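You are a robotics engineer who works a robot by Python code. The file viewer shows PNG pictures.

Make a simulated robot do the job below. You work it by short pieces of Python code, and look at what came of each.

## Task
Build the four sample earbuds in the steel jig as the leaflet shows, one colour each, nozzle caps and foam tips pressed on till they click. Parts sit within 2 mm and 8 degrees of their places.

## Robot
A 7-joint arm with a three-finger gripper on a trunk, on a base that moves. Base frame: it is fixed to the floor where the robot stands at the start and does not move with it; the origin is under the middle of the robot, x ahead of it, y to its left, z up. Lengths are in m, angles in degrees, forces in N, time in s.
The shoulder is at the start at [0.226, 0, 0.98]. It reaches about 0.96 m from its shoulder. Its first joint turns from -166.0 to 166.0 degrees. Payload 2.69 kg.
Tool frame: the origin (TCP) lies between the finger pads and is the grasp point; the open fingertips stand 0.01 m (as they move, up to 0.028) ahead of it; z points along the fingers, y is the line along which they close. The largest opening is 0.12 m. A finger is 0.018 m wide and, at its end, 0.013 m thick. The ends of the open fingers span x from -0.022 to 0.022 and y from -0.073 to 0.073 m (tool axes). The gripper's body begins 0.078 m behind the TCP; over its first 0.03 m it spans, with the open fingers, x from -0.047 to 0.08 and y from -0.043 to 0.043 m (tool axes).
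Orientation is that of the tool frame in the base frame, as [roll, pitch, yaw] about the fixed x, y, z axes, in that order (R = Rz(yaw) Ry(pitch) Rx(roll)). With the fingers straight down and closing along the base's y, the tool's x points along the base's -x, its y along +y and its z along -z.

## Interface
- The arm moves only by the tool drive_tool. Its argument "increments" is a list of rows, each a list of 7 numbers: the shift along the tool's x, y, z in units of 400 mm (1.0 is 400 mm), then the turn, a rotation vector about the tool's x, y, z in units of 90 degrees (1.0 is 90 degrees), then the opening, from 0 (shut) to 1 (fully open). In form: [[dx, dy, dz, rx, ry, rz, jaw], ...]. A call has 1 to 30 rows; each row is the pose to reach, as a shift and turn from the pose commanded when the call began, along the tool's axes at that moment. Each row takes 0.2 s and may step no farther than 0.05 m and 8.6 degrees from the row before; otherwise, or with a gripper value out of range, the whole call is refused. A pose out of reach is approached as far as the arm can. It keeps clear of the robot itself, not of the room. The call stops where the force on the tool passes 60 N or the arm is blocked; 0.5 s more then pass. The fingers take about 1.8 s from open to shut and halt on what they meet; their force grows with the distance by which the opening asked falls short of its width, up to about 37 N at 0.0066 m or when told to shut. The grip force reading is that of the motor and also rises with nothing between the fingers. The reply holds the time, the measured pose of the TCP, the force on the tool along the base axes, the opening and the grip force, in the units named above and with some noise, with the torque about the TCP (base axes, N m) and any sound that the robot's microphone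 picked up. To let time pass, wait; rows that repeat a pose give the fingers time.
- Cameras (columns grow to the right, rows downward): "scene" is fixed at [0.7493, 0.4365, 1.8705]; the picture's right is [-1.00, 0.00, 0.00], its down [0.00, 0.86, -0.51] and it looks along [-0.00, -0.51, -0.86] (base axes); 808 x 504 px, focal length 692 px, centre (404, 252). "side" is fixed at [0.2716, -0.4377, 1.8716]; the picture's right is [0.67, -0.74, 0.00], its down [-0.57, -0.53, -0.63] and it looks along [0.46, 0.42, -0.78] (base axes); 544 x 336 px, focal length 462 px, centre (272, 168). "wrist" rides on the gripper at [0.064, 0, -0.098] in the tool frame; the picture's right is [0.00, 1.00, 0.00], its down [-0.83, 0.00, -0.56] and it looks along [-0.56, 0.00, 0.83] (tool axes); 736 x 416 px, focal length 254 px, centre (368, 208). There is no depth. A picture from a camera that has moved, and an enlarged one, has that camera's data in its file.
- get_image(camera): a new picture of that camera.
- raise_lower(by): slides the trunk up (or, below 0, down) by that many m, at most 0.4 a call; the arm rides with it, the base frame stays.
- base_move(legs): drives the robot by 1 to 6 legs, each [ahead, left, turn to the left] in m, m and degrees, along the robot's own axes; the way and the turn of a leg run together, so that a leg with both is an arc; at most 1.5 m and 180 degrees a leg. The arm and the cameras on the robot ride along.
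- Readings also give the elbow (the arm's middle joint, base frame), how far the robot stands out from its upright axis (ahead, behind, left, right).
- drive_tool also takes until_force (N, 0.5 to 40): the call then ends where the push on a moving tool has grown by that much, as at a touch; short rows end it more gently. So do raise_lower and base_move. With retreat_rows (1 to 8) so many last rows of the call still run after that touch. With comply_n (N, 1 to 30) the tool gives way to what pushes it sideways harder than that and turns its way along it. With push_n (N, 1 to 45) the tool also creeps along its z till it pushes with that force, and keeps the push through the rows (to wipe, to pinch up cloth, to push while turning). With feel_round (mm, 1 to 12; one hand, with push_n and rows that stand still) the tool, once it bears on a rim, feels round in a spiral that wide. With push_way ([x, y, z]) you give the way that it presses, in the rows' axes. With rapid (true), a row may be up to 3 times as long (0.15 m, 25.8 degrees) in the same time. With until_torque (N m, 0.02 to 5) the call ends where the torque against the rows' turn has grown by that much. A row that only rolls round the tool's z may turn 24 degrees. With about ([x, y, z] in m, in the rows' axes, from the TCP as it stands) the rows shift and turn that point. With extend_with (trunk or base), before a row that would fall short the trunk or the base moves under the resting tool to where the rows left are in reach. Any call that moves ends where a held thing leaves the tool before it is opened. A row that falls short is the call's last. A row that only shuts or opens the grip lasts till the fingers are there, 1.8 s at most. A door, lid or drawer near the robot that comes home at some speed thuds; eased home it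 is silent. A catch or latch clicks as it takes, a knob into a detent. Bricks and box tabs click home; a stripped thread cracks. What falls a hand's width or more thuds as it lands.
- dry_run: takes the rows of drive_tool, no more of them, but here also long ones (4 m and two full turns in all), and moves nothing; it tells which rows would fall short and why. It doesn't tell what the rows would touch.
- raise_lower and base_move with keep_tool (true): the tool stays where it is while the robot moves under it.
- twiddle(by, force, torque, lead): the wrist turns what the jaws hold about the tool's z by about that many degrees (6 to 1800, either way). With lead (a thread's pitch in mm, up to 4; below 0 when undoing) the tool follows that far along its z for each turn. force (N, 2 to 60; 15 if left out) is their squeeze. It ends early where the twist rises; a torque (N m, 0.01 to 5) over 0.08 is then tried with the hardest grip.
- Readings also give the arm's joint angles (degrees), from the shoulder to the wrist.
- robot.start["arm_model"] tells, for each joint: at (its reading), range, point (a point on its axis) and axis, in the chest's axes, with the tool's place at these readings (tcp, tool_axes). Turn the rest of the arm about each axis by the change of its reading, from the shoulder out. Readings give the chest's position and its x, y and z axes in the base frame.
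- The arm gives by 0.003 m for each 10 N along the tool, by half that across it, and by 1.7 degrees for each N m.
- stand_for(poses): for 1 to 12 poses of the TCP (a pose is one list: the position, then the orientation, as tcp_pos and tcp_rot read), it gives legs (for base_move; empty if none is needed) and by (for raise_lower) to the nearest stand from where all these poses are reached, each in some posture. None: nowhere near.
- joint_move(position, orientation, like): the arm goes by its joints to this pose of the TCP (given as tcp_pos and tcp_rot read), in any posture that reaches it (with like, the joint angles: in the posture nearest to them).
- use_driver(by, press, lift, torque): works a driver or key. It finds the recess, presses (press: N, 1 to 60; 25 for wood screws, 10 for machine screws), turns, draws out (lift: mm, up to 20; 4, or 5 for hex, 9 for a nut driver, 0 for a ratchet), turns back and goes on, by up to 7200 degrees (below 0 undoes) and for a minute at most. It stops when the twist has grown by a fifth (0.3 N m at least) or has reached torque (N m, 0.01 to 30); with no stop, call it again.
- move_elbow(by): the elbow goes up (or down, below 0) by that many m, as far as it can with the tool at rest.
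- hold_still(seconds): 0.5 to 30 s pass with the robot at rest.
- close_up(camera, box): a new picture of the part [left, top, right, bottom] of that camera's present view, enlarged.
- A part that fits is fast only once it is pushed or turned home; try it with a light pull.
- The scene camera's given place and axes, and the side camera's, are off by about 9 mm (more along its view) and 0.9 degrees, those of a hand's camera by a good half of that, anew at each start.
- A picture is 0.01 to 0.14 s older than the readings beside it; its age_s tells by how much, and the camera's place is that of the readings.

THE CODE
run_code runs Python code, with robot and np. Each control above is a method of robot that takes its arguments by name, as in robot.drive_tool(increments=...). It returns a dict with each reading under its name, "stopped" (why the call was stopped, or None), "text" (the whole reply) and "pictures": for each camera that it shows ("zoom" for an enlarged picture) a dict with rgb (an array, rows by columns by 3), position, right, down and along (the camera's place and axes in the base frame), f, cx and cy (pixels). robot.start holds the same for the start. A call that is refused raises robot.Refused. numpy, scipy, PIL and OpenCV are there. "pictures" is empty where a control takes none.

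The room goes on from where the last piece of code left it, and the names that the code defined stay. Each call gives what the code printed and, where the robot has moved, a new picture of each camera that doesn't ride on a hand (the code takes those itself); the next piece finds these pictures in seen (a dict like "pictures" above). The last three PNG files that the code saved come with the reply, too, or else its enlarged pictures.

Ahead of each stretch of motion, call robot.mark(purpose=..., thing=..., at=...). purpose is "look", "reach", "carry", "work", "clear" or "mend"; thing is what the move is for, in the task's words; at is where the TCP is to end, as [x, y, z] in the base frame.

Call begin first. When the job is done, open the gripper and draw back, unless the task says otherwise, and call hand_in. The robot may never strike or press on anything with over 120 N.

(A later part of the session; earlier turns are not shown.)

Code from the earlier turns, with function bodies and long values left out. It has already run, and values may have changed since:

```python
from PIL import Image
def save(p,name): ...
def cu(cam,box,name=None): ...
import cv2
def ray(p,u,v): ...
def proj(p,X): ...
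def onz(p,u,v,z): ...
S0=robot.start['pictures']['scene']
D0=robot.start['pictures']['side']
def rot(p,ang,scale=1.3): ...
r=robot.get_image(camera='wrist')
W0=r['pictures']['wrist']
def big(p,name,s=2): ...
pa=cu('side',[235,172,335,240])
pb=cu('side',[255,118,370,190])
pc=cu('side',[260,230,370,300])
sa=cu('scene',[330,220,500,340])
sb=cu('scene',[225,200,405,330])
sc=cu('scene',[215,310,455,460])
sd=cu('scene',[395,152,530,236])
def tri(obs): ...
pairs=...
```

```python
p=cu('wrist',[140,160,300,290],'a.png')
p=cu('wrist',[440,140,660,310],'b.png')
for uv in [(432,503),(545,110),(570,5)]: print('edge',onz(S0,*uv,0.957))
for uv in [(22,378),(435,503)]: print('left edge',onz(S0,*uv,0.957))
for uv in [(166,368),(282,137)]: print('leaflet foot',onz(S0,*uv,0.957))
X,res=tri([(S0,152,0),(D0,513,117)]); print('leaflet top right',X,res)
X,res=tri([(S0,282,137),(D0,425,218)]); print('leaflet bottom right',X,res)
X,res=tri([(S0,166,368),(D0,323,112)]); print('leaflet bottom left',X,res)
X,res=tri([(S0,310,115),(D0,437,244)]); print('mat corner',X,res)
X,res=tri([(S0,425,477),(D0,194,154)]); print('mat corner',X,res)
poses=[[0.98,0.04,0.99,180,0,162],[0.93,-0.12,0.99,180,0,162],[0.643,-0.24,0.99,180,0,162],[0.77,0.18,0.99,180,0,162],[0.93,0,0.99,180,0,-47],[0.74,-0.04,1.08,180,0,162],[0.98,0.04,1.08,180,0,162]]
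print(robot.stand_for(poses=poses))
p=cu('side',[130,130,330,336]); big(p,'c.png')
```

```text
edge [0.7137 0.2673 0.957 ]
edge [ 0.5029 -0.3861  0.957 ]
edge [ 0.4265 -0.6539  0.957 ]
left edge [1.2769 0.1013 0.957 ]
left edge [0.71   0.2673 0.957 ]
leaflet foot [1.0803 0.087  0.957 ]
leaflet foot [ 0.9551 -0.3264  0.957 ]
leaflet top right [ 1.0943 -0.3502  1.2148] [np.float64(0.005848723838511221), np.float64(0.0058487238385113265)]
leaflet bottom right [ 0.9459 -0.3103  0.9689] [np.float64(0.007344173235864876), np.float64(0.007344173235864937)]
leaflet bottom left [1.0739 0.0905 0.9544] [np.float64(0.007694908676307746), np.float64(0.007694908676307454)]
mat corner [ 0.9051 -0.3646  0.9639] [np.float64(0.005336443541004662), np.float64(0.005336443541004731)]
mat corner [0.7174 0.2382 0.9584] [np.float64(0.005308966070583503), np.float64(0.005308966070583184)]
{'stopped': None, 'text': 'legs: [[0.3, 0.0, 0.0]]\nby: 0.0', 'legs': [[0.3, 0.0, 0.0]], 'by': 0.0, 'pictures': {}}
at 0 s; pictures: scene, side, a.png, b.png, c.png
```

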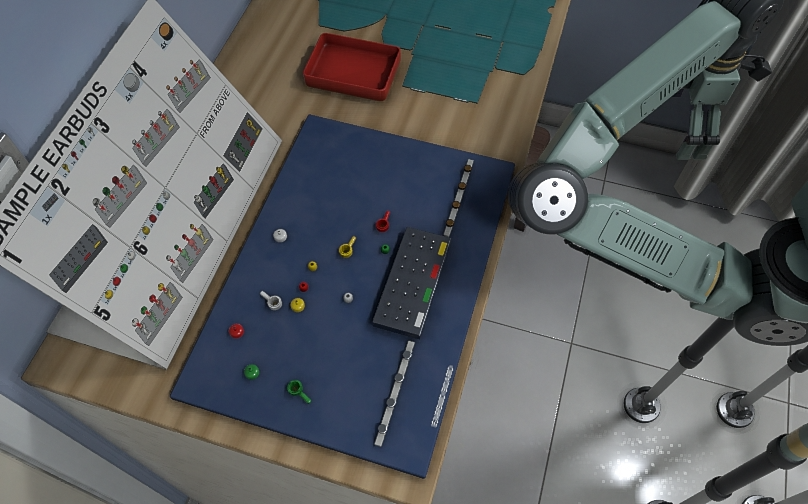

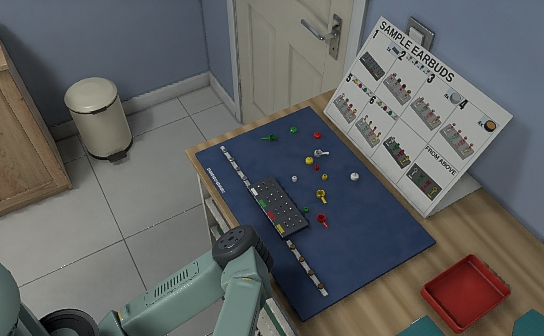

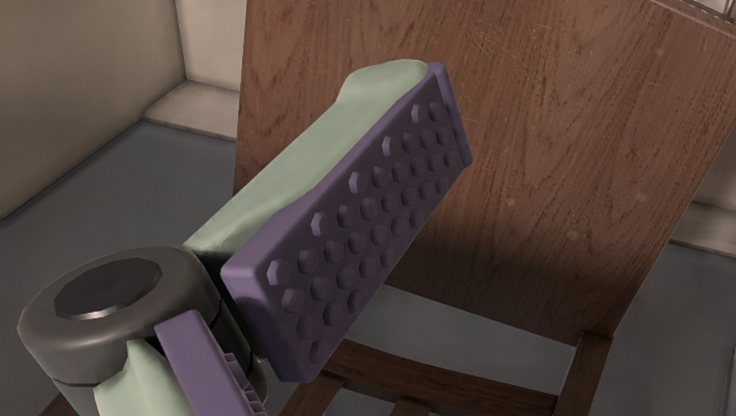

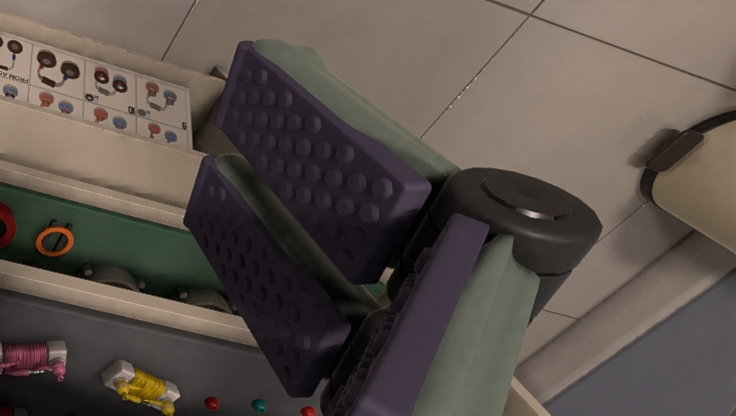

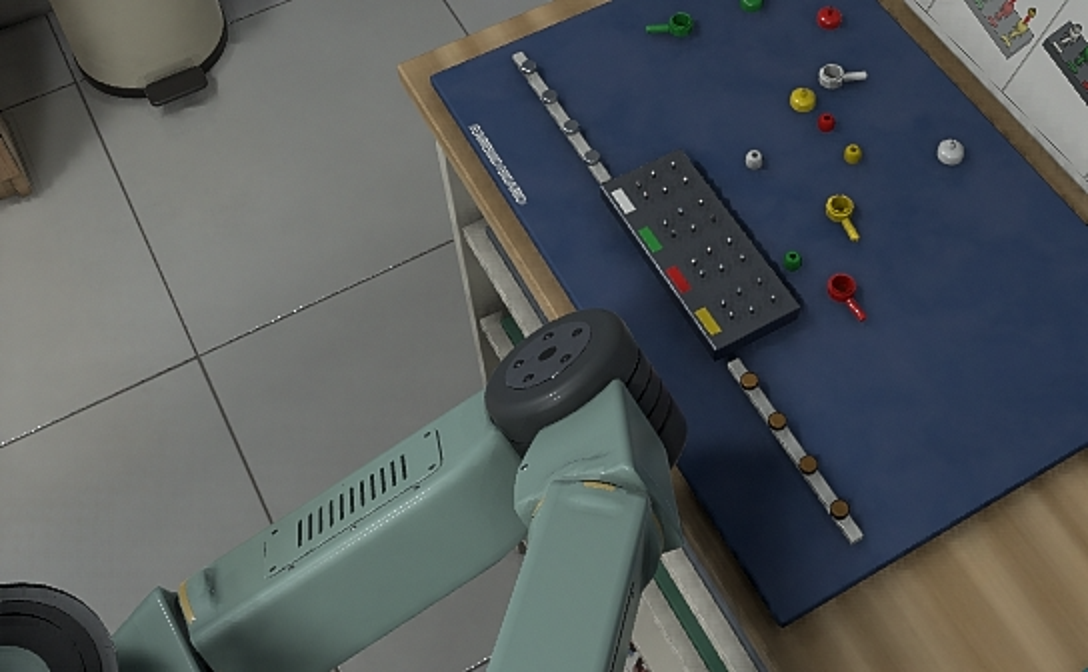

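```python
from scipy.spatial.transform import Rotation as Ro
from scipy.optimize import least_squares
AM=robot.start['arm_model']
def fk(q):
    R=np.eye(3); t=np.zeros(3); pts=[]
    for i in range(7):
        a=np.array(AM['axis'][i]); a/=np.linalg.norm(a); c=np.array(AM['point'][i])
        pts.append(R@c+t)
        Ri=Ro.from_rotvec(a*np.radians(q[i]-AM['at'][i])).as_matrix()
        t=t+R@(c-Ri@c); R=R@Ri
    return R@np.array(AM['tcp'])+t, R@np.array(AM['tool_axes']).T, pts
def Rdown(yaw): return Ro.from_euler('xyz',[180,0,yaw],degrees=True).as_matrix()
lo=np.array([r[0] for r in AM['range']]); hi=np.array([r[1] for r in AM['range']])
def ik(P,yaw,base,q0,lift=0.05):
    Rb=Ro.from_euler('z',base[2],degrees=True).as_matrix()
    ch=np.array([base[0],base[1],0])+Rb@np.array([0.125,0,0.98+lift])
    Pl=Rb.T@(np.array(P)-ch); Rl=Rb.T@Rdown(yaw)
    def f(q):
        p,R,pts=fk(q)
        return np.r_[(p-Pl)*1000,Ro.from_matrix(R@Rl.T).as_rotvec()*300,(q-(lo+hi)/2)/(hi-lo)*1.0]
    s=least_squares(f,np.clip(q0,lo+1,hi-1),bounds=(lo,hi))
    p,R,pts=fk(s.x)
    return s.x,np.linalg.norm(p-Pl),Rb@pts[3]+ch
q0=np.array(AM['at'])
T={'jigW':([0.762,0.018,1.01],162),'jigY':([0.726,-0.097,1.01],162),'jigYhi':([0.726,-0.097,1.09],162),'capR':([0.98,0.04,0.99],162),'capRhi':([0.98,0.04,1.07],162),'capW':([0.93,-0.12,0.99],162),'drv4':([0.643,-0.24,0.99],162),'drv4b':([0.643,-0.24,0.99],252),'drv4c':([0.643,-0.24,0.99],72),'cell4':([0.775,0.18,0.99],162),'cell4b':([0.775,0.18,0.99],252),'shW':([0.93,0,0.99],313),'shWb':([0.93,0,0.99],133),'shR':([0.78,-0.125,0.99],255)}
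for base in [(0.2,0.0,-18),(0.22,0.04,-18),(0.2,0,0)]:
    print(base)
    for k,(P,y) in T.items():
        q,e,el=ik(P,y,base,q0); print('  ',k,np.round(q),round(e*1000,1),el.round(2))
for uv in [(188,108),(343,172),(262,83),(350,128),(373,133),(490,170)]:
    print(uv,onz(W0,*uv,0.45),onz(W0,*uv,0.0))
```

```text
(0.2, 0.0, -18)
   jigW [-90.  95.  57. 121.  67. 115. 143.] 0.0 [0.55 0.26 1.08]
   jigY [-74.  94.  53. 128.  62. 115. 119.] 0.0 [0.64 0.21 1.08]
   jigYhi [-76. 106.  49. 118.  53. 115. 123.] 0.0 [0.62 0.2  1.15]
   capR [-67.  98.  70.  77.  86. 111. 168.] 0.0 [0.67 0.18 1.09]
   capRhi [-64. 107.  70.  67.  81. 115. 172.] 0.0 [0.67 0.15 1.15]
   capW [-57.  96.  67.  91.  83. 113. 143.] 0.0 [0.71 0.13 1.08]
   drv4 [-44.  91.  53. 134.  61. 115.  83.] 0.0 [0.75 0.06 1.06]
   drv4b [-47.  95.  55. 134.  60. 111.  -5.] 0.0 [0.74 0.08 1.08]
   drv4c [-44.  91.  53. 134.  61. 115. 172.] 2.5 [0.75 0.06 1.06]
   cell4 [-104.   93.   62.  108.   78.  115.  172.] 2.0 [0.47 0.29 1.07]
   cell4b [-104.   93.   62.  108.   78.  115.   83.] 0.0 [0.47 0.29 1.07]
   shW [-71.  98.  69.  91.  81. 111.   6.] 0.0 [0.65 0.19 1.09]
   shWb [-70.  93.  64.  98.  85. 115. 172.] 33.7 [0.66 0.19 1.06]
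   shR [-67.  93.  60. 120.  71. 114.  29.] 0.0 [0.67 0.18 1.07]
(0.22, 0.04, -18)
   jigW [-86.  95.  55. 125.  64. 115. 134.] 0.0 [0.59 0.29 1.08]
   jigY [-67.  94.  52. 130.  60. 115. 109.] 0.0 [0.69 0.22 1.08]
   jigYhi [-69. 106.  47. 120.  51. 115. 113.] 0.0 [0.67 0.22 1.15]
   capR [-66.  97.  69.  84.  85. 112. 160.] 0.0 [0.69 0.21 1.09]
   capRhi [-64. 107.  68.  75.  78. 115. 164.] 0.0 [0.69 0.19 1.15]
   capW [-54.  96.  67.  94.  82. 113. 136.] 0.0 [0.74 0.15 1.08]
   drv4 [-35.  91.  54. 132.  63. 115.  76.] 0.0 [0.79 0.05 1.06]
   drv4b [-39.  97.  56. 132.  61. 109. -11.] 0.0 [0.78 0.07 1.09]
   drv4c [-35.  91.  54. 132.  63. 115. 166.] 0.0 [0.79 0.05 1.06]
   cell4 [-105.   93.   61.  115.   74.  115.  165.] 0.0 [0.49 0.33 1.06]
   cell4b [-105.   93.   61.  115.   74.  115.   75.] 0.0 [0.49 0.33 1.06]
   shW [-69.  98.  68.  96.  79. 111.  -1.] 0.0 [0.68 0.23 1.09]
   shWb [-68.  93.  64.  99.  83. 115. 172.] 14.9 [0.69 0.22 1.07]
   shR [-62.  94.  59. 122.  69. 113.  21.] 0.0 [0.71 0.2  1.07]
(0.2, 0, 0)
   jigW [-63.  95.  55. 124.  65. 115. 130.] 0.0 [0.61 0.3  1.08]
   jigY [-43.  94.  54. 127.  62. 115. 106.] 0.0 [0.71 0.22 1.08]
   jigYhi [-45. 106.  49. 118.  53. 115. 110.] 0.0 [0.68 0.22 1.15]
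   capR [-45.  98.  70.  82.  84. 111. 158.] 0.0 [0.7  0.23 1.09]
   capRhi [-42. 107.  68.  73.  79. 115. 161.] 0.0 [0.7  0.2  1.15]
   capW [-32.  97.  68.  91.  82. 111. 136.] 0.0 [0.74 0.16 1.09]
   drv4 [-13.  93.  57. 128.  66. 114.  77.] 0.0 [0.78 0.05 1.07]
   drv4b [-17.  99.  60. 128.  63. 107.  -9.] 0.0 [0.77 0.08 1.11]
   drv4c [-13.  92.  56. 128.  66. 115. 167.] 0.0 [0.78 0.05 1.06]
   cell4 [-83.  93.  60. 116.  73. 115. 160.] 0.0 [0.5  0.35 1.06]
   cell4b [-83.  93.  60. 116.  73. 115.  70.] 0.0 [0.5  0.35 1.06]
   shW [-47.  99.  69.  94.  79. 110.  -3.] 0.0 [0.69 0.24 1.1 ]
   shWb [-45.  94.  64.  96.  84. 115. 172.] 9.1 [0.7  0.23 1.07]
   shR [-40.  96.  62. 119.  70. 111.  20.] 0.0 [0.72 0.2  1.09]
(188, 108) [ 0.3831 -0.7437  0.45  ] [ 0.4824 -1.047   0.    ]
(343, 172) [ 0.5526 -0.3747  0.45  ] [ 0.7696 -0.4221  0.    ]
(262, 83) [ 0.327 -0.551  0.45 ] [ 0.3875 -0.7206  0.    ]
(350, 128) [ 0.4296 -0.3508  0.45  ] [ 0.5612 -0.3816  0.    ]
(373, 133) [ 0.4421 -0.2921  0.45  ] [ 0.5823 -0.2822  0.    ]
(490, 170) [0.5446 0.0371 0.45  ] [0.7559 0.2754 0.    ]
at 0 s; pictures: none, as the robot has not moved
```

```python
def zoomat(cam,P0,X,k=6):
    u,v=proj(P0,X); H,W=P0['rgb'].shape[:2]; w=W/k/2; h=H/k/2
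    u=min(max(u,w),W-w); v=min(max(v,h),H-h)
    return cu(cam,[u-w,v-h,u+w,v+h])
def crop(p,u,v,r,s):
    M=np.array([[s,0,s*(r-u)],[0,s,s*(r-v)]],float)
    return cv2.warpAffine(p['rgb'].astype(np.uint8),M,(int(2*r*s),int(2*r*s)),flags=cv2.INTER_CUBIC)
SZ={}
SZ['a']=cu('scene',[290,195,424.67,279])
SZ['b']=cu('scene',[225,255,359.67,339])
SZ['c']=cu('scene',[345,255,479.67,339])
SZ['d']=cu('scene',[345,215,479.67,299])
SZ['e']=cu('scene',[330,330,464.67,414])
SZ['f']=cu('scene',[330,375,464.67,459])
SZ['g']=cu('scene',[395,152,529.67,236])
SZ['h']=cu('scene',[215,325,349.67,409])
SZ['i']=cu('scene',[235,205,369.67,289])
def c0(p,u,v): # from full-picture px to zoom px
    return proj(p,np.array(S0['position'])+ray(S0,u,v))
ims=[crop(SZ['a'],*c0(SZ['a'],348,248),70,4),crop(SZ['b'],*c0(SZ['b'],298,305),70,4),crop(SZ['b'],*c0(SZ['b'],271,300),70,4),crop(SZ['e'],*c0(SZ['e'],406,354),70,4)]
Image.fromarray(np.vstack([np.hstack(ims[:2]),np.hstack(ims[2:])])).save('a.png')
big(SZ['c'],'b.png')
print(SZ['a']['f'],SZ['a']['cx'],SZ['a']['cy'])
```

```text
4153.2 683.8 342.0
at 0 s; pictures: a.png, b.png
```

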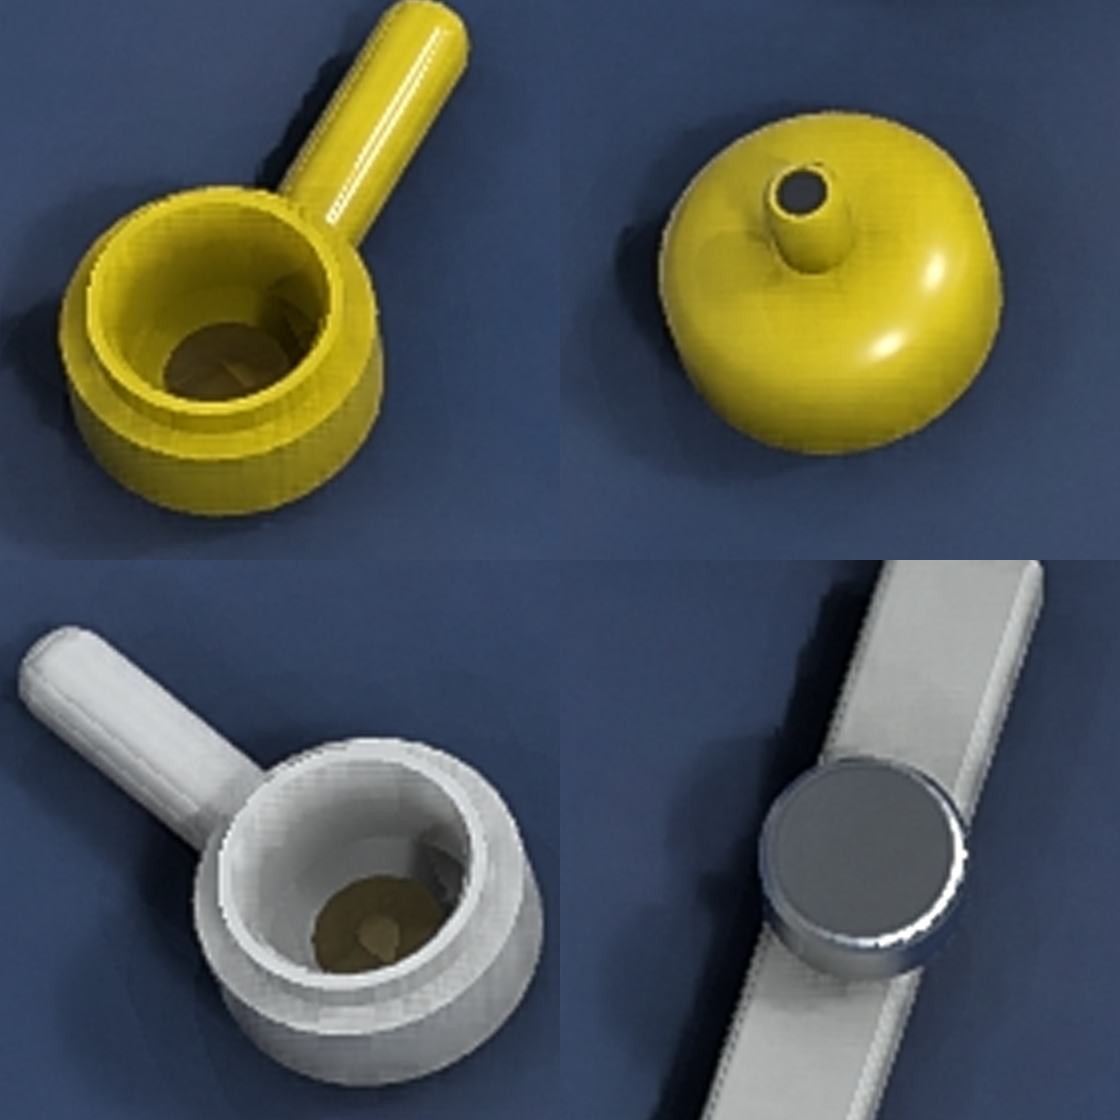

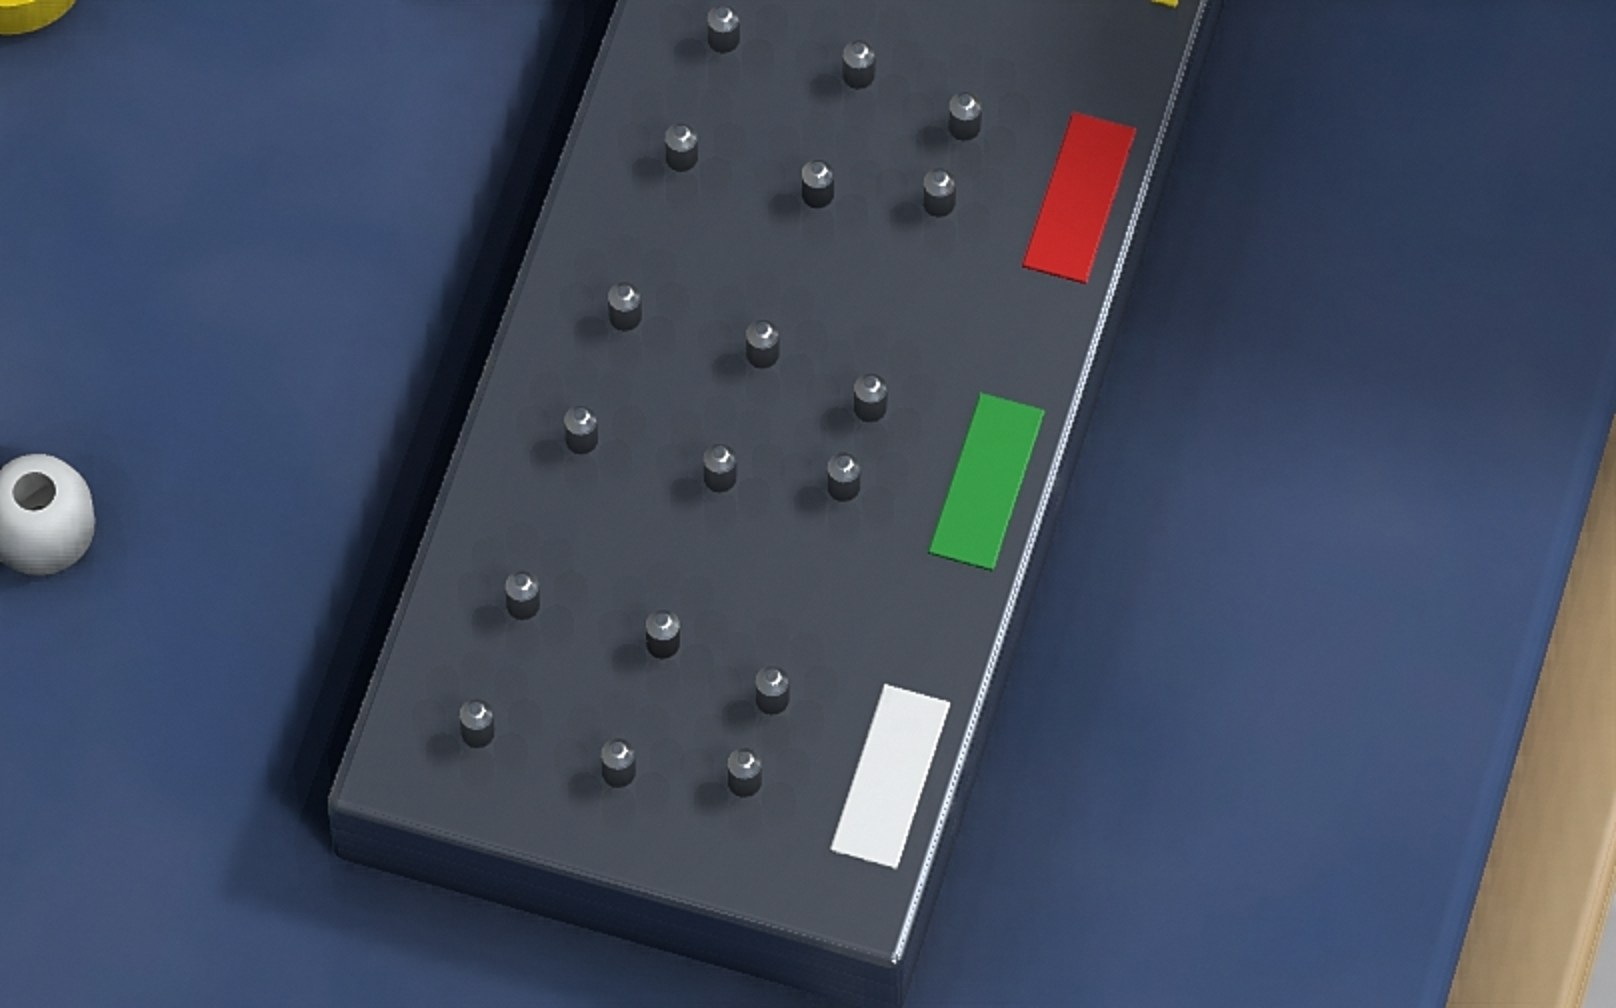

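```python
def ike(P,yaw,base,q0,ez,lift=0.05):
    Rb=Ro.from_euler('z',base[2],degrees=True).as_matrix()
    ch=np.array([base[0],base[1],0])+Rb@np.array([0.125,0,0.98+lift])
    Pl=Rb.T@(np.array(P)-ch); Rl=Rb.T@Rdown(yaw)
    def f(q):
        p,R,pts=fk(q)
        return np.r_[(p-Pl)*1000,Ro.from_matrix(R@Rl.T).as_rotvec()*300,(pts[3][2]+ch[2]-ez)*30]
    s=least_squares(f,np.clip(q0,lo+1,hi-1),bounds=(lo,hi))
    p,R,pts=fk(s.x)
    return s.x,np.linalg.norm(p-Pl),Rb@pts[3]+ch
T={'jigW':([0.762,0.018,1.01],162),'jigY':([0.726,-0.097,1.01],162),'jigWhi':([0.762,0.018,1.07],162),'capR':([0.98,0.04,0.99],252),'capRhi':([0.98,0.04,1.07],252),'capWhi':([0.93,-0.12,1.07],252),'drv4b':([0.643,-0.24,0.99],252),'cell4b':([0.775,0.18,0.99],252),'shW':([0.93,0,0.99],313),'shG':([0.89,0.12,0.99],135),'shGhi':([0.89,0.12,1.05],135),'shR':([0.78,-0.125,0.99],255)}
for base in [(0.2,0.1,-18),(0.22,0.18,-18),(0.24,0.25,-25),(0.26,0.32,-30)]:
    print(base)
    for k,(P,y) in T.items():
        q,e,el=ike(P,y,base,np.array([-60,100,60,110,70,110,60.]),1.125); print('  ',k,np.round(q),round(e*1000,1),el.round(2))
```

```text
(0.2, 0.1, -18)
   jigW [-80. 103.  60. 122.  63. 107. 130.] 0.0 [0.61 0.32 1.12]
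   jigY [-60. 102.  60. 124.  62. 107. 109.] 0.0 [0.69 0.24 1.12]
   jigWhi [-76. 104.  53. 115.  59. 115. 128.] 0.0 [0.62 0.31 1.14]
   capR [-60. 104.  77.  79.  78. 105.  68.] 0.0 [0.69 0.24 1.12]
   capRhi [-56. 107.  69.  70.  80. 115.  70.] 0.0 [0.7  0.21 1.15]
   capWhi [-42. 107.  67.  78.  77. 115.  48.] 0.0 [0.74 0.14 1.15]
   drv4b [-33. 103.  64. 123.  64. 104.  -7.] 0.0 [0.76 0.09 1.12]
   cell4b [-102.  103.   67.  117.   67.  104.   69.] 0.0 [0.49 0.37 1.12]
   shW [-62. 104.  74.  92.  75. 105.  -4.] 0.0 [0.69 0.25 1.12]
   shG [-76.  93.  63. 104.  81. 115. 172.] 24.1 [0.63 0.32 1.06]
   shGhi [-76. 100.  61.  99.  75. 115. 172.] 28.6 [0.63 0.31 1.11]
   shR [-55. 103.  67. 116.  68. 104.  21.] 0.0 [0.71 0.22 1.13]
(0.22, 0.18, -18)
   jigW [-67. 102.  60. 123.  62. 107. 115.] 0.0 [0.69 0.35 1.12]
   jigY [-45. 103.  61. 121.  64. 107.  97.] 0.0 [0.76 0.24 1.12]
   jigWhi [-62. 104.  52. 117.  58. 115. 114.] 0.0 [0.7  0.33 1.14]
   capR [-54. 104.  76.  83.  77. 105.  57.] 0.0 [0.74 0.29 1.12]
   capRhi [-50. 107.  68.  75.  78. 115.  59.] 0.0 [0.74 0.26 1.15]
   capWhi [-32. 107.  68.  76.  78. 115.  41.] 0.0 [0.77 0.16 1.15]
   drv4b [-18. 103.  68. 114.  68. 104. -11.] 0.0 [0.78 0.08 1.12]
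   cell4b [-95. 103.  63. 124.  64. 104.  54.] 0.0 [0.55 0.44 1.12]
   shW [-54. 104.  74.  94.  75. 105. -14.] 0.0 [0.73 0.29 1.13]
   shG [-74. 103.  71. 105.  72. 104. 171.] 0.0 [0.66 0.38 1.12]
   shGhi [-69. 103.  62.  99.  72. 115. 171.] 0.0 [0.68 0.36 1.12]
   shR [-42. 103.  69. 112.  69. 104.  12.] 0.0 [0.76 0.22 1.13]
(0.24, 0.25, -25)
   jigW [-66. 103.  60. 123.  62. 107. 108.] 0.0 [0.73 0.36 1.12]
   jigY [-44. 103.  63. 117.  65. 107.  93.] 0.0 [0.78 0.24 1.12]
   jigWhi [-61. 104.  53. 116.  59. 115. 107.] 0.0 [0.74 0.34 1.14]
   capR [-57. 104.  76.  84.  77. 105.  52.] 0.0 [0.76 0.31 1.13]
   capRhi [-52. 107.  68.  75.  78. 115.  54.] 0.0 [0.76 0.28 1.15]
   capWhi [-33. 107.  68.  72.  79. 115.  38.] 0.0 [0.79 0.17 1.15]
   drv4b [-18. 103.  70. 107.  71. 104. -11.] 0.0 [0.78 0.08 1.13]
   cell4b [-96. 103.  62. 127.  62. 104.  45.] 0.0 [0.59 0.47 1.12]
   shW [-56. 104.  74.  93.  75. 105. -19.] 0.0 [0.76 0.3  1.13]
   shG [-76. 103.  70. 106.  71. 104. 165.] 0.0 [0.69 0.4  1.12]
   shGhi [-72. 103.  62. 100.  71. 115. 164.] 0.0 [0.71 0.39 1.12]
   shR [-42. 103.  70. 108.  70. 104.   8.] 0.0 [0.79 0.22 1.13]
(0.26, 0.32, -30)
   jigW [-61. 103.  62. 120.  64. 107. 101.] 0.0 [0.77 0.36 1.12]
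   jigY [-40. 103.  65. 112.  68. 107.  89.] 0.0 [0.8  0.24 1.12]
   jigWhi [-57. 104.  54. 113.  60. 115. 100.] 0.0 [0.77 0.34 1.14]
   capR [-56. 104.  76.  83.  77. 105.  47.] 0.0 [0.78 0.33 1.12]
   capRhi [-51. 107.  68.  74.  78. 115.  49.] 0.0 [0.78 0.3  1.15]
   capWhi [-30. 107.  70.  67.  81. 115.  36.] 0.0 [0.8  0.18 1.15]
   drv4b [-14. 104.  73.  99.  73. 105. -11.] 0.0 [0.78 0.08 1.12]
   cell4b [-92. 103.  61. 129.  61. 103.  35.] 0.0 [0.64 0.5  1.12]
   shW [-54. 104.  74.  91.  75. 105. -24.] 0.0 [0.79 0.32 1.12]
   shG [-74. 103.  70. 107.  71. 104. 158.] 0.0 [0.73 0.43 1.12]
   shGhi [-70. 103.  61. 101.  70. 115. 157.] 0.0 [0.74 0.41 1.12]
   shR [-38. 104.  71. 103.  72. 104.   6.] 0.0 [0.8  0.22 1.13]
at 0 s; pictures: none, as the robot has not moved
```

```python
DZ={}
for k,(u,v) in {'a':(278,205),'b':(315,205),'c':(300,160),'d':(335,160),'e':(240,170),'f':(305,268),'g':(290,135)}.items():
    DZ[k]=cu('side',[u-45.33,v-28,u+45.33,v+28])
import pickle
pickle.dump((SZ,DZ,S0,D0,W0),open('start.pkl','wb'))
Wtip0=[cu('wrist',[160,165,282.67,234.33]),cu('wrist',[450,145,572.67,214.33]),cu('wrist',[450,190,572.67,259.33])]
robot.mark(purpose='reach',thing='red earbud shell',at=[0.512,-0.186,1.05])
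r=robot.raise_lower(by=0.05); print(r['text'])
r=robot.base_move(legs=[[0.21,0.12,0]]); print(r['text'])
Image.fromarray(seen['scene']['rgb'][:8,:8].astype(np.uint8)).save('a.png') if 'seen' in globals() and seen else None
```

```text
t: 1.2
tcp_pos: [0.3043, -0.3059, 1.0491]
tcp_rot: [-180.0, 0.0, -180.0]
ft_force: [-0.1, 0.2, 0.3]
ft_torque: [0.04, 0.02, -0.03]
grip_width: 0.1199
grip_force: 0.0
joint angles: [12.8, 102.1, 52.2, 123.1, 57.0, 112.8, 33.2]
elbow: [0.5583, -0.1037, 1.1286]
trunk travel left (down, up): [-0.607, 0.006]
robot x, y, heading: [-0.0007, -0.0038, -0.3]
stands out: [0.626, 0.306, 0.306, 0.388]
chest position: [0.1257, 0.0, 1.0309]
chest axes: [[1.0, 0.0, -0.0002], [0.0, 1.0, 0.0], [0.0002, 0.0, 1.0]]
t: 3.3
tcp_pos: [0.514, -0.1875, 1.0495]
tcp_rot: [-180.0, 0.0, 179.9]
ft_force: [0.9, 0.6, -0.3]
ft_torque: [-0.05, -0.01, 0.04]
grip_width: 0.1199
grip_force: 0.1
joint angles: [12.8, 102.1, 52.2, 123.0, 57.0, 112.8, 33.2]
elbow: [0.7695, 0.0144, 1.129]
trunk travel left (down, up): [-0.608, 0.005]
robot x, y, heading: [0.2107, 0.1147, -0.1]
stands out: [0.626, 0.306, 0.306, 0.388]
chest position: [0.3378, 0.1211, 1.0315]
chest axes: [[1.0, -0.0023, -0.0003], [0.0023, 1.0, -0.0002], [0.0003, 0.0002, 1.0]]
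at 3 s; pictures: scene, side, a.png
```

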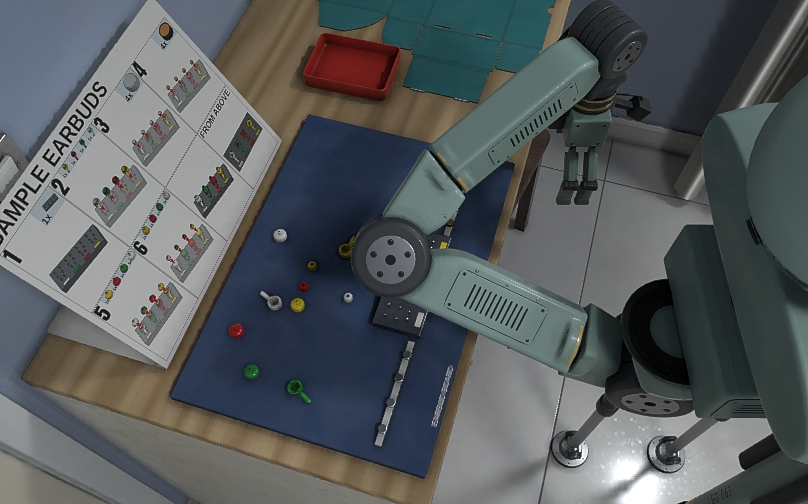

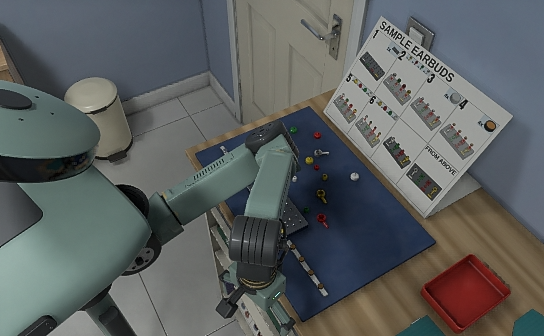

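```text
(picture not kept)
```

```python
L=[]
for i in range(10):
    r=robot.get_image(camera='wrist'); p=r['pictures']['wrist']
    L.append(np.r_[p['position'],p['right'],p['along']])
print(r.keys()); print(r['text'])
L=np.array(L); print(L); print(L.std(0))
save(p,'a.png')
z=robot.close_up(camera='wrist',box=[300,300,422.67,369.33]); print(z.keys(),z['text'],{k:v for k,v in z['pictures']['zoom'].items() if k!='rgb'})
```

```text
dict_keys(['stopped', 'text', 'taken', 'pictures'])
taken
[[ 0.4512 -0.1881  1.1485 -0.0004  1.      0.0021  0.5554  0.0021 -0.8316]
 [ 0.4512 -0.1881  1.1485 -0.0004  1.      0.0021  0.5554  0.0021 -0.8316]
 [ 0.4512 -0.1881  1.1485 -0.0004  1.      0.0021  0.5554  0.0021 -0.8316]
 [ 0.4512 -0.1881  1.1485 -0.0004  1.      0.0021  0.5554  0.0021 -0.8316]
 [ 0.4512 -0.1881  1.1485 -0.0004  1.      0.0021  0.5554  0.0021 -0.8316]
 [ 0.4512 -0.1881  1.1485 -0.0004  1.      0.0021  0.5554  0.0021 -0.8316]
 [ 0.4512 -0.1881  1.1485 -0.0004  1.      0.0021  0.5554  0.0021 -0.8316]
 [ 0.4512 -0.1881  1.1485 -0.0004  1.      0.0021  0.5554  0.0021 -0.8316]
 [ 0.4512 -0.1881  1.1485 -0.0004  1.      0.0021  0.5554  0.0021 -0.8316]
 [ 0.4512 -0.1881  1.1485 -0.0004  1.      0.0021  0.5554  0.0021 -0.8316]]
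[0. 0. 0. 0. 0. 0. 0. 0. 0.]
dict_keys(['stopped', 'text', '6.00 times; it has an f, cx and cy of its own', 'pictures']) 6.00 times; it has an f, cx and cy of its own {'position': array([ 0.4512, -0.1881,  1.1485]), 'right': array([-0.0004,  1.    ,  0.0021]), 'down': array([ 0.8316, -0.0008,  0.5554]), 'along': array([ 0.5554,  0.0021, -0.8316]), 'f': 1520.6, 'cx': 407.9, 'cy': -551.7, 'age_s': 0.027}
at 3 s; pictures: a.png
```

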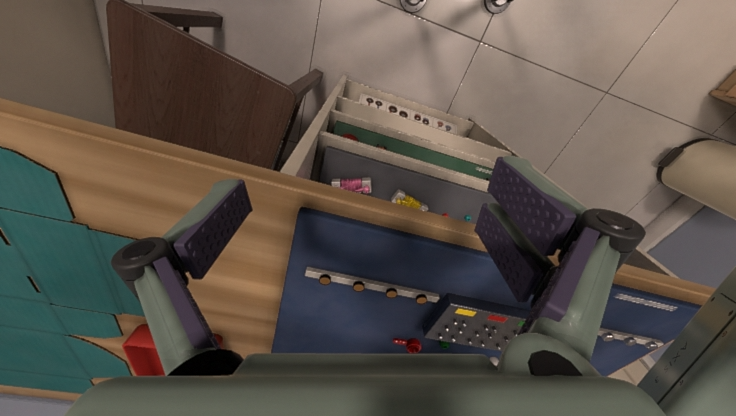

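```python
from scipy.interpolate import CubicSpline, PchipInterpolator
from scipy import ndimage as ndi
VIEWS={}
def wz(W,X,k=6):
    u,v=proj(W,X); w=736/k/2; h=416/k/2
    u=min(max(u,w),736-w); v=min(max(v,h),416-h)
    return cu('wrist',[u-w,v-h,u+w,v+h])
def wfull():
    return robot.get_image(camera='wrist')['pictures']['wrist']
W=wfull()
VIEWS['v0']={'W':W,'Z':[cu('wrist',[415,285,537.67,354.33]),cu('wrist',[300,255,422.67,324.33]),cu('wrist',[370,285,492.67,354.33])],'r':{'tcp_pos':[0.514,-0.1875,1.0495],'tcp_rot':[-180,0,179.9]}}
CMD={'P':np.array([0.514,-0.1875,1.0495]),'yaw':179.9,'g':0.12}
LOG=[]
def rows_from(pts):
    R0=Rdown(CMD['yaw']); out=[]
    for P,yaw,g in pts:
        d=R0.T@(np.asarray(P)-CMD['P']); rz=-(yaw-CMD['yaw'])
        out.append([float(d[0]/0.4),float(d[1]/0.4),float(d[2]/0.4),0.0,0.0,float(rz/90),float(np.clip(g/0.12,0,1))])
    return out
def brief(r):
    print('t',r['t'],'tcp',r['tcp_pos'],r['tcp_rot'],'F',r['ft_force'],'T',r['ft_torque'],'w',r['grip_width'],'gf',r['grip_force'],'elb',r['elbow'],'q',r['joint angles'],'stop',r['stopped'])
    known=('t:','tcp_pos','tcp_rot','ft_force','ft_torque','grip_width','grip_force','joint angles','elbow','trunk travel','robot x','stands out','chest ')
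    for l in r['text'].split('\n'):
        if not l.startswith(known): print('   |',l)
def run(pts,quiet=False,**kw):
    r=robot.drive_tool(increments=rows_from(pts),**kw)
    P,yaw,g=pts[-1]
    CMD['g']=g
    if r['stopped'] or 'push_n' in kw:
        CMD['P']=np.array(r['tcp_pos']); CMD['yaw']=yaw
    else:
        CMD['P']=np.array(P,float); CMD['yaw']=yaw
    LOG.append((CMD['P'].copy(),CMD['yaw'],{k:v for k,v in r.items() if k!='pictures'}))
    global LAST; LAST=r
    if not quiet: brief(r); print('   cmd',CMD['P'],round(CMD['yaw'],2))
    return r
def plan(P,yaw,g=None,vias=(),vmax=0.04,wmax=8.0,gfrom=0.0,nmin=3):
    # smooth path through vias; ease in and out
    g=CMD['g'] if g is None else g
    K=np.array([CMD['P']]+[np.asarray(v,float) for v in vias]+[np.asarray(P,float)])
    s=np.r_[0,np.cumsum(np.maximum(np.linalg.norm(np.diff(K,axis=0),axis=1),1e-5)**0.5)]; s/=s[-1]
    f=PchipInterpolator(s,K,axis=0)
    ss=np.linspace(0,1,400); C=f(ss); arc=np.r_[0,np.cumsum(np.linalg.norm(np.diff(C[:,:2],axis=0),axis=1))]
    frac=arc/arc[-1] if arc[-1]>1e-3 else ss
    Y=CMD['yaw']+(yaw-CMD['yaw'])*frac
    cost=np.r_[0,np.cumsum(np.maximum(np.maximum(np.linalg.norm(np.diff(C,axis=0),axis=1)/vmax,np.abs(np.diff(Y))/wmax),1e-9))]
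    tot=cost[-1]; n=max(nmin,int(np.ceil(tot))+2,int(np.ceil(abs(g-CMD['g'])/0.012)))
    w=np.ones(n); w[0]=0.4; w[-1]=0.3
    if n>4: w[1]=0.8; w[-2]=0.7
    c=np.cumsum(w)/w.sum()*tot
    pts=[]
    for i,ci in enumerate(c):
        si=np.interp(ci,cost,ss)
        a=np.clip(((i+1)/n-gfrom)/(1-gfrom)*1.15,0,1)
        pts.append((f(si),float(np.interp(si,ss,Y)),CMD['g']+(g-CMD['g'])*a))
    pts[-1]=(np.asarray(P,float),yaw,g)
    return pts
Xr,_=tri([(sb,665,92),(pa,902/2,442/2)]); Xs,_=tri([(sb,686,47),(pa,966/2,546/2)])
print(Xr,Xs)
a=onz(sb,665,100,0.968); b=onz(sb,686,47,0.968); print(np.degrees(np.arctan2(*(b-a)[[1,0]])))
pts=plan([Xr[0],Xr[1],1.04],255,0.032)
print(len(pts)); print(robot.dry_run(increments=rows_from(pts))['text'])
```

```text
[ 0.7776 -0.134   0.9793] [ 0.7696 -0.16    0.9719]
-107.73192764222084
12
every row is in reach
at 3 s; pictures: scene, side, 063_zoom.png, 064_zoom.png, 065_zoom.png
```

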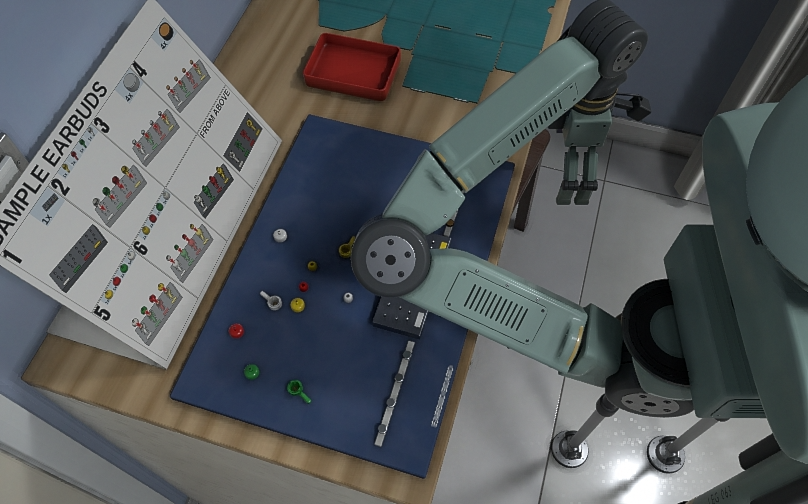

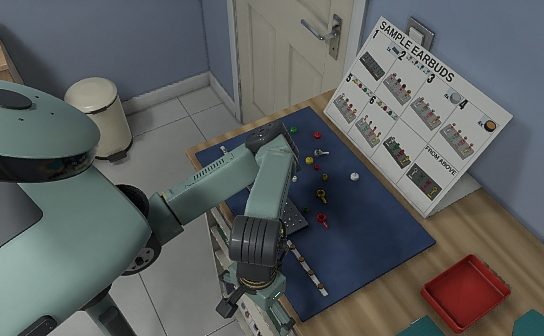

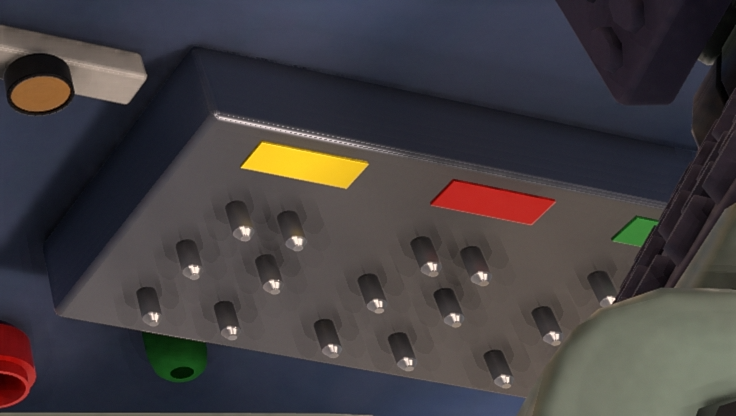

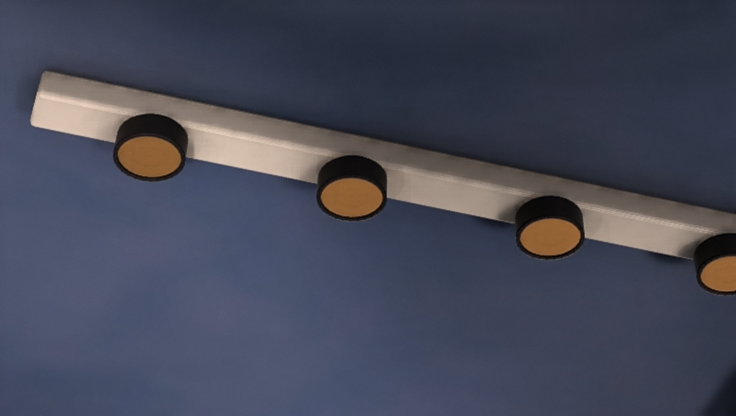

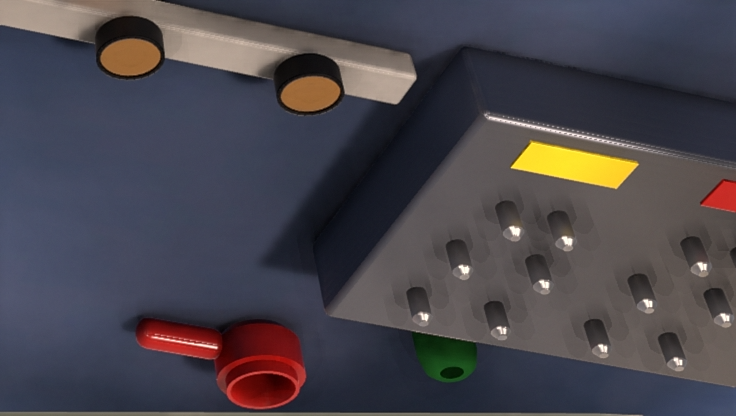

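```python
robot.mark(purpose='reach',thing='red earbud shell',at=[0.7776,-0.134,1.0])
r=run(plan([0.7776,-0.134,1.04],252.3,0.032))
W=wfull(); big(W,'a.png')
VIEWS['v1']={'W':W,'Z':[],'r':LOG[-1][2]}
print({k:v for k,v in W.items() if k!='rgb'})
```

```text
t 6.6 tcp [0.7761, -0.1334, 1.041] [179.9, 0.1, -107.7] F [-0.1, 0.2, -0.8] T [0.03, 0.02, -0.04] w 0.0315 gf 0.0 elb [0.7645, 0.2103, 1.1593] q [-20.9, 108.6, 66.1, 106.2, 64.3, 106.3, 14.6] stop None
   | joints allow a turn about the tool's z of: [160.0, -190.0]
   cmd [ 0.7776 -0.134   1.04  ] 252.3
{'position': array([ 0.7589, -0.1944,  1.1395]), 'right': array([-0.9536,  0.3012,  0.0035]), 'down': array([0.2524, 0.7925, 0.5552]), 'along': array([ 0.1645,  0.5304, -0.8317]), 'f': 253.5, 'cx': 368.0, 'cy': 208.0, 'age_s': 0.05}
at 7 s; pictures: scene, side, a.png
```

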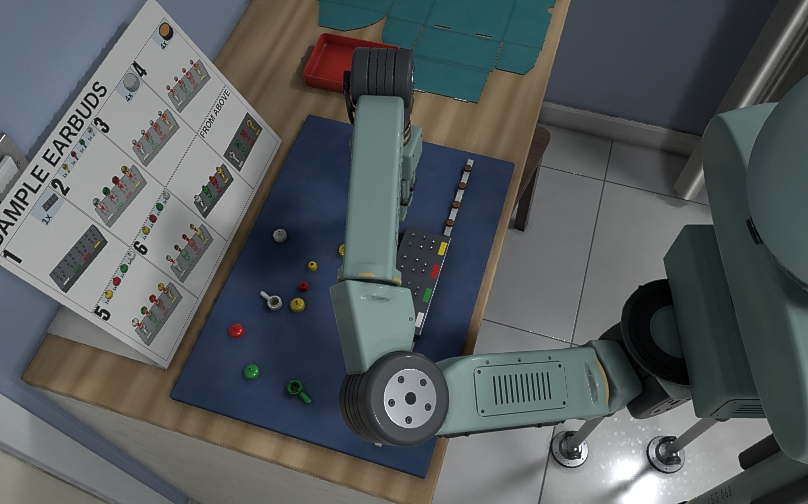

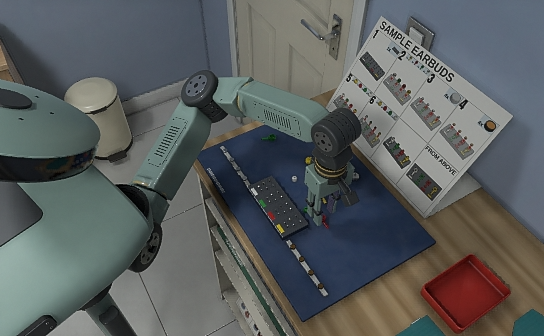

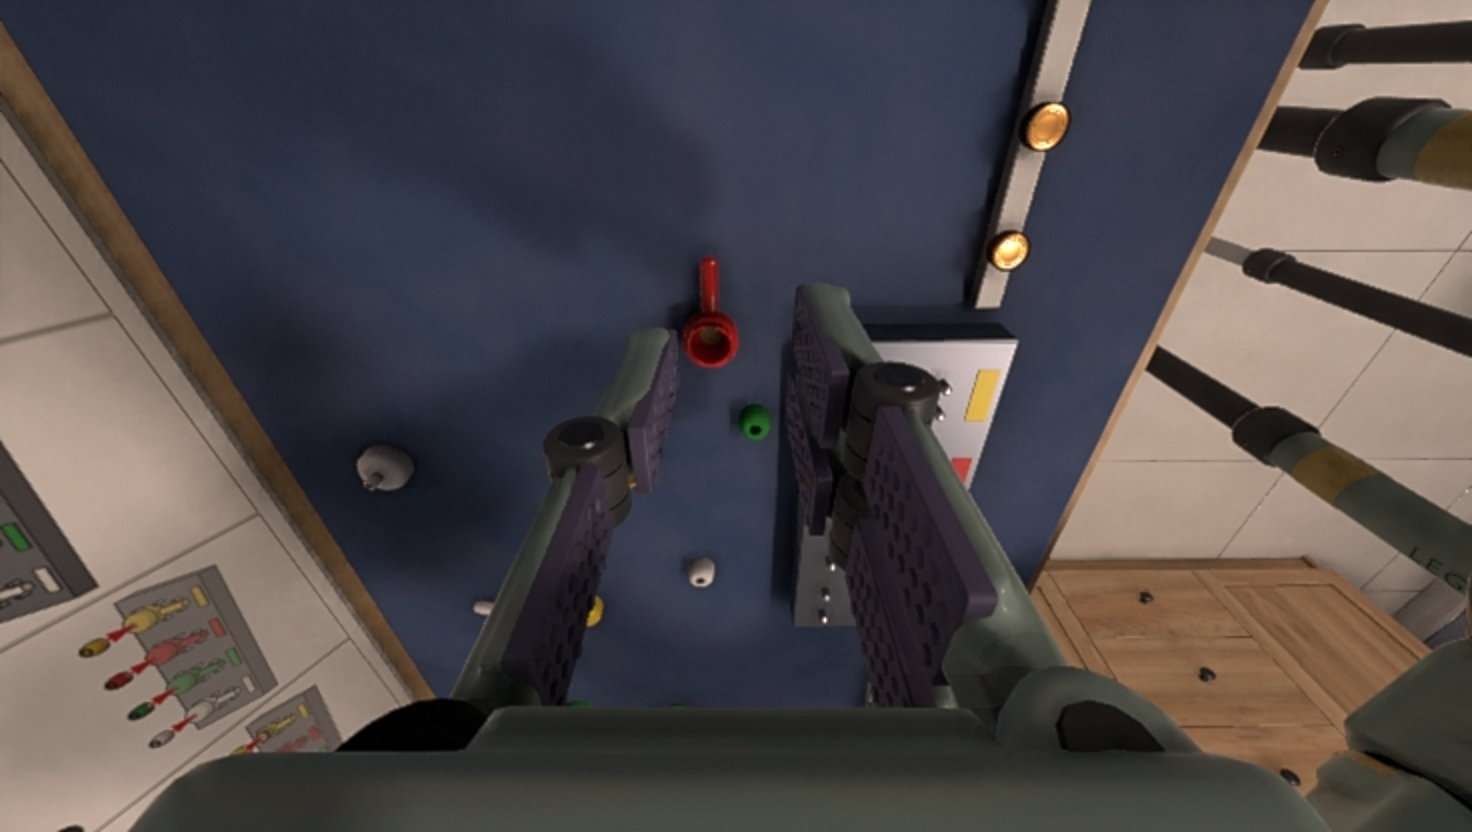

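```python
def wzp(u,v,k=6):
    w=736/k/2; h=416/k/2
    u=min(max(u,w),736-w); v=min(max(v,h),416-h)
    return cu('wrist',[u-w,v-h,u+w,v+h])
V=VIEWS['v1']
V['Z']=[wzp(368,158),wzp(368,205),wzp(350,286),wzp(192,234),wzp(520,63),wzp(500,125),wzp(470,195),wzp(410,295)]
V['D']=zoomat('side',D0,[0.772,-0.13,1.0])
V['S']=zoomat('scene',S0,[0.772,-0.13,1.0])
Image.fromarray(np.vstack([V['Z'][0]['rgb'],V['Z'][1]['rgb']]).astype(np.uint8)).save('a.png')
big(V['D'],'b.png'); save(V['S'],'c.png')
```

```text
at 7 s; pictures: a.png, b.png, c.png
```

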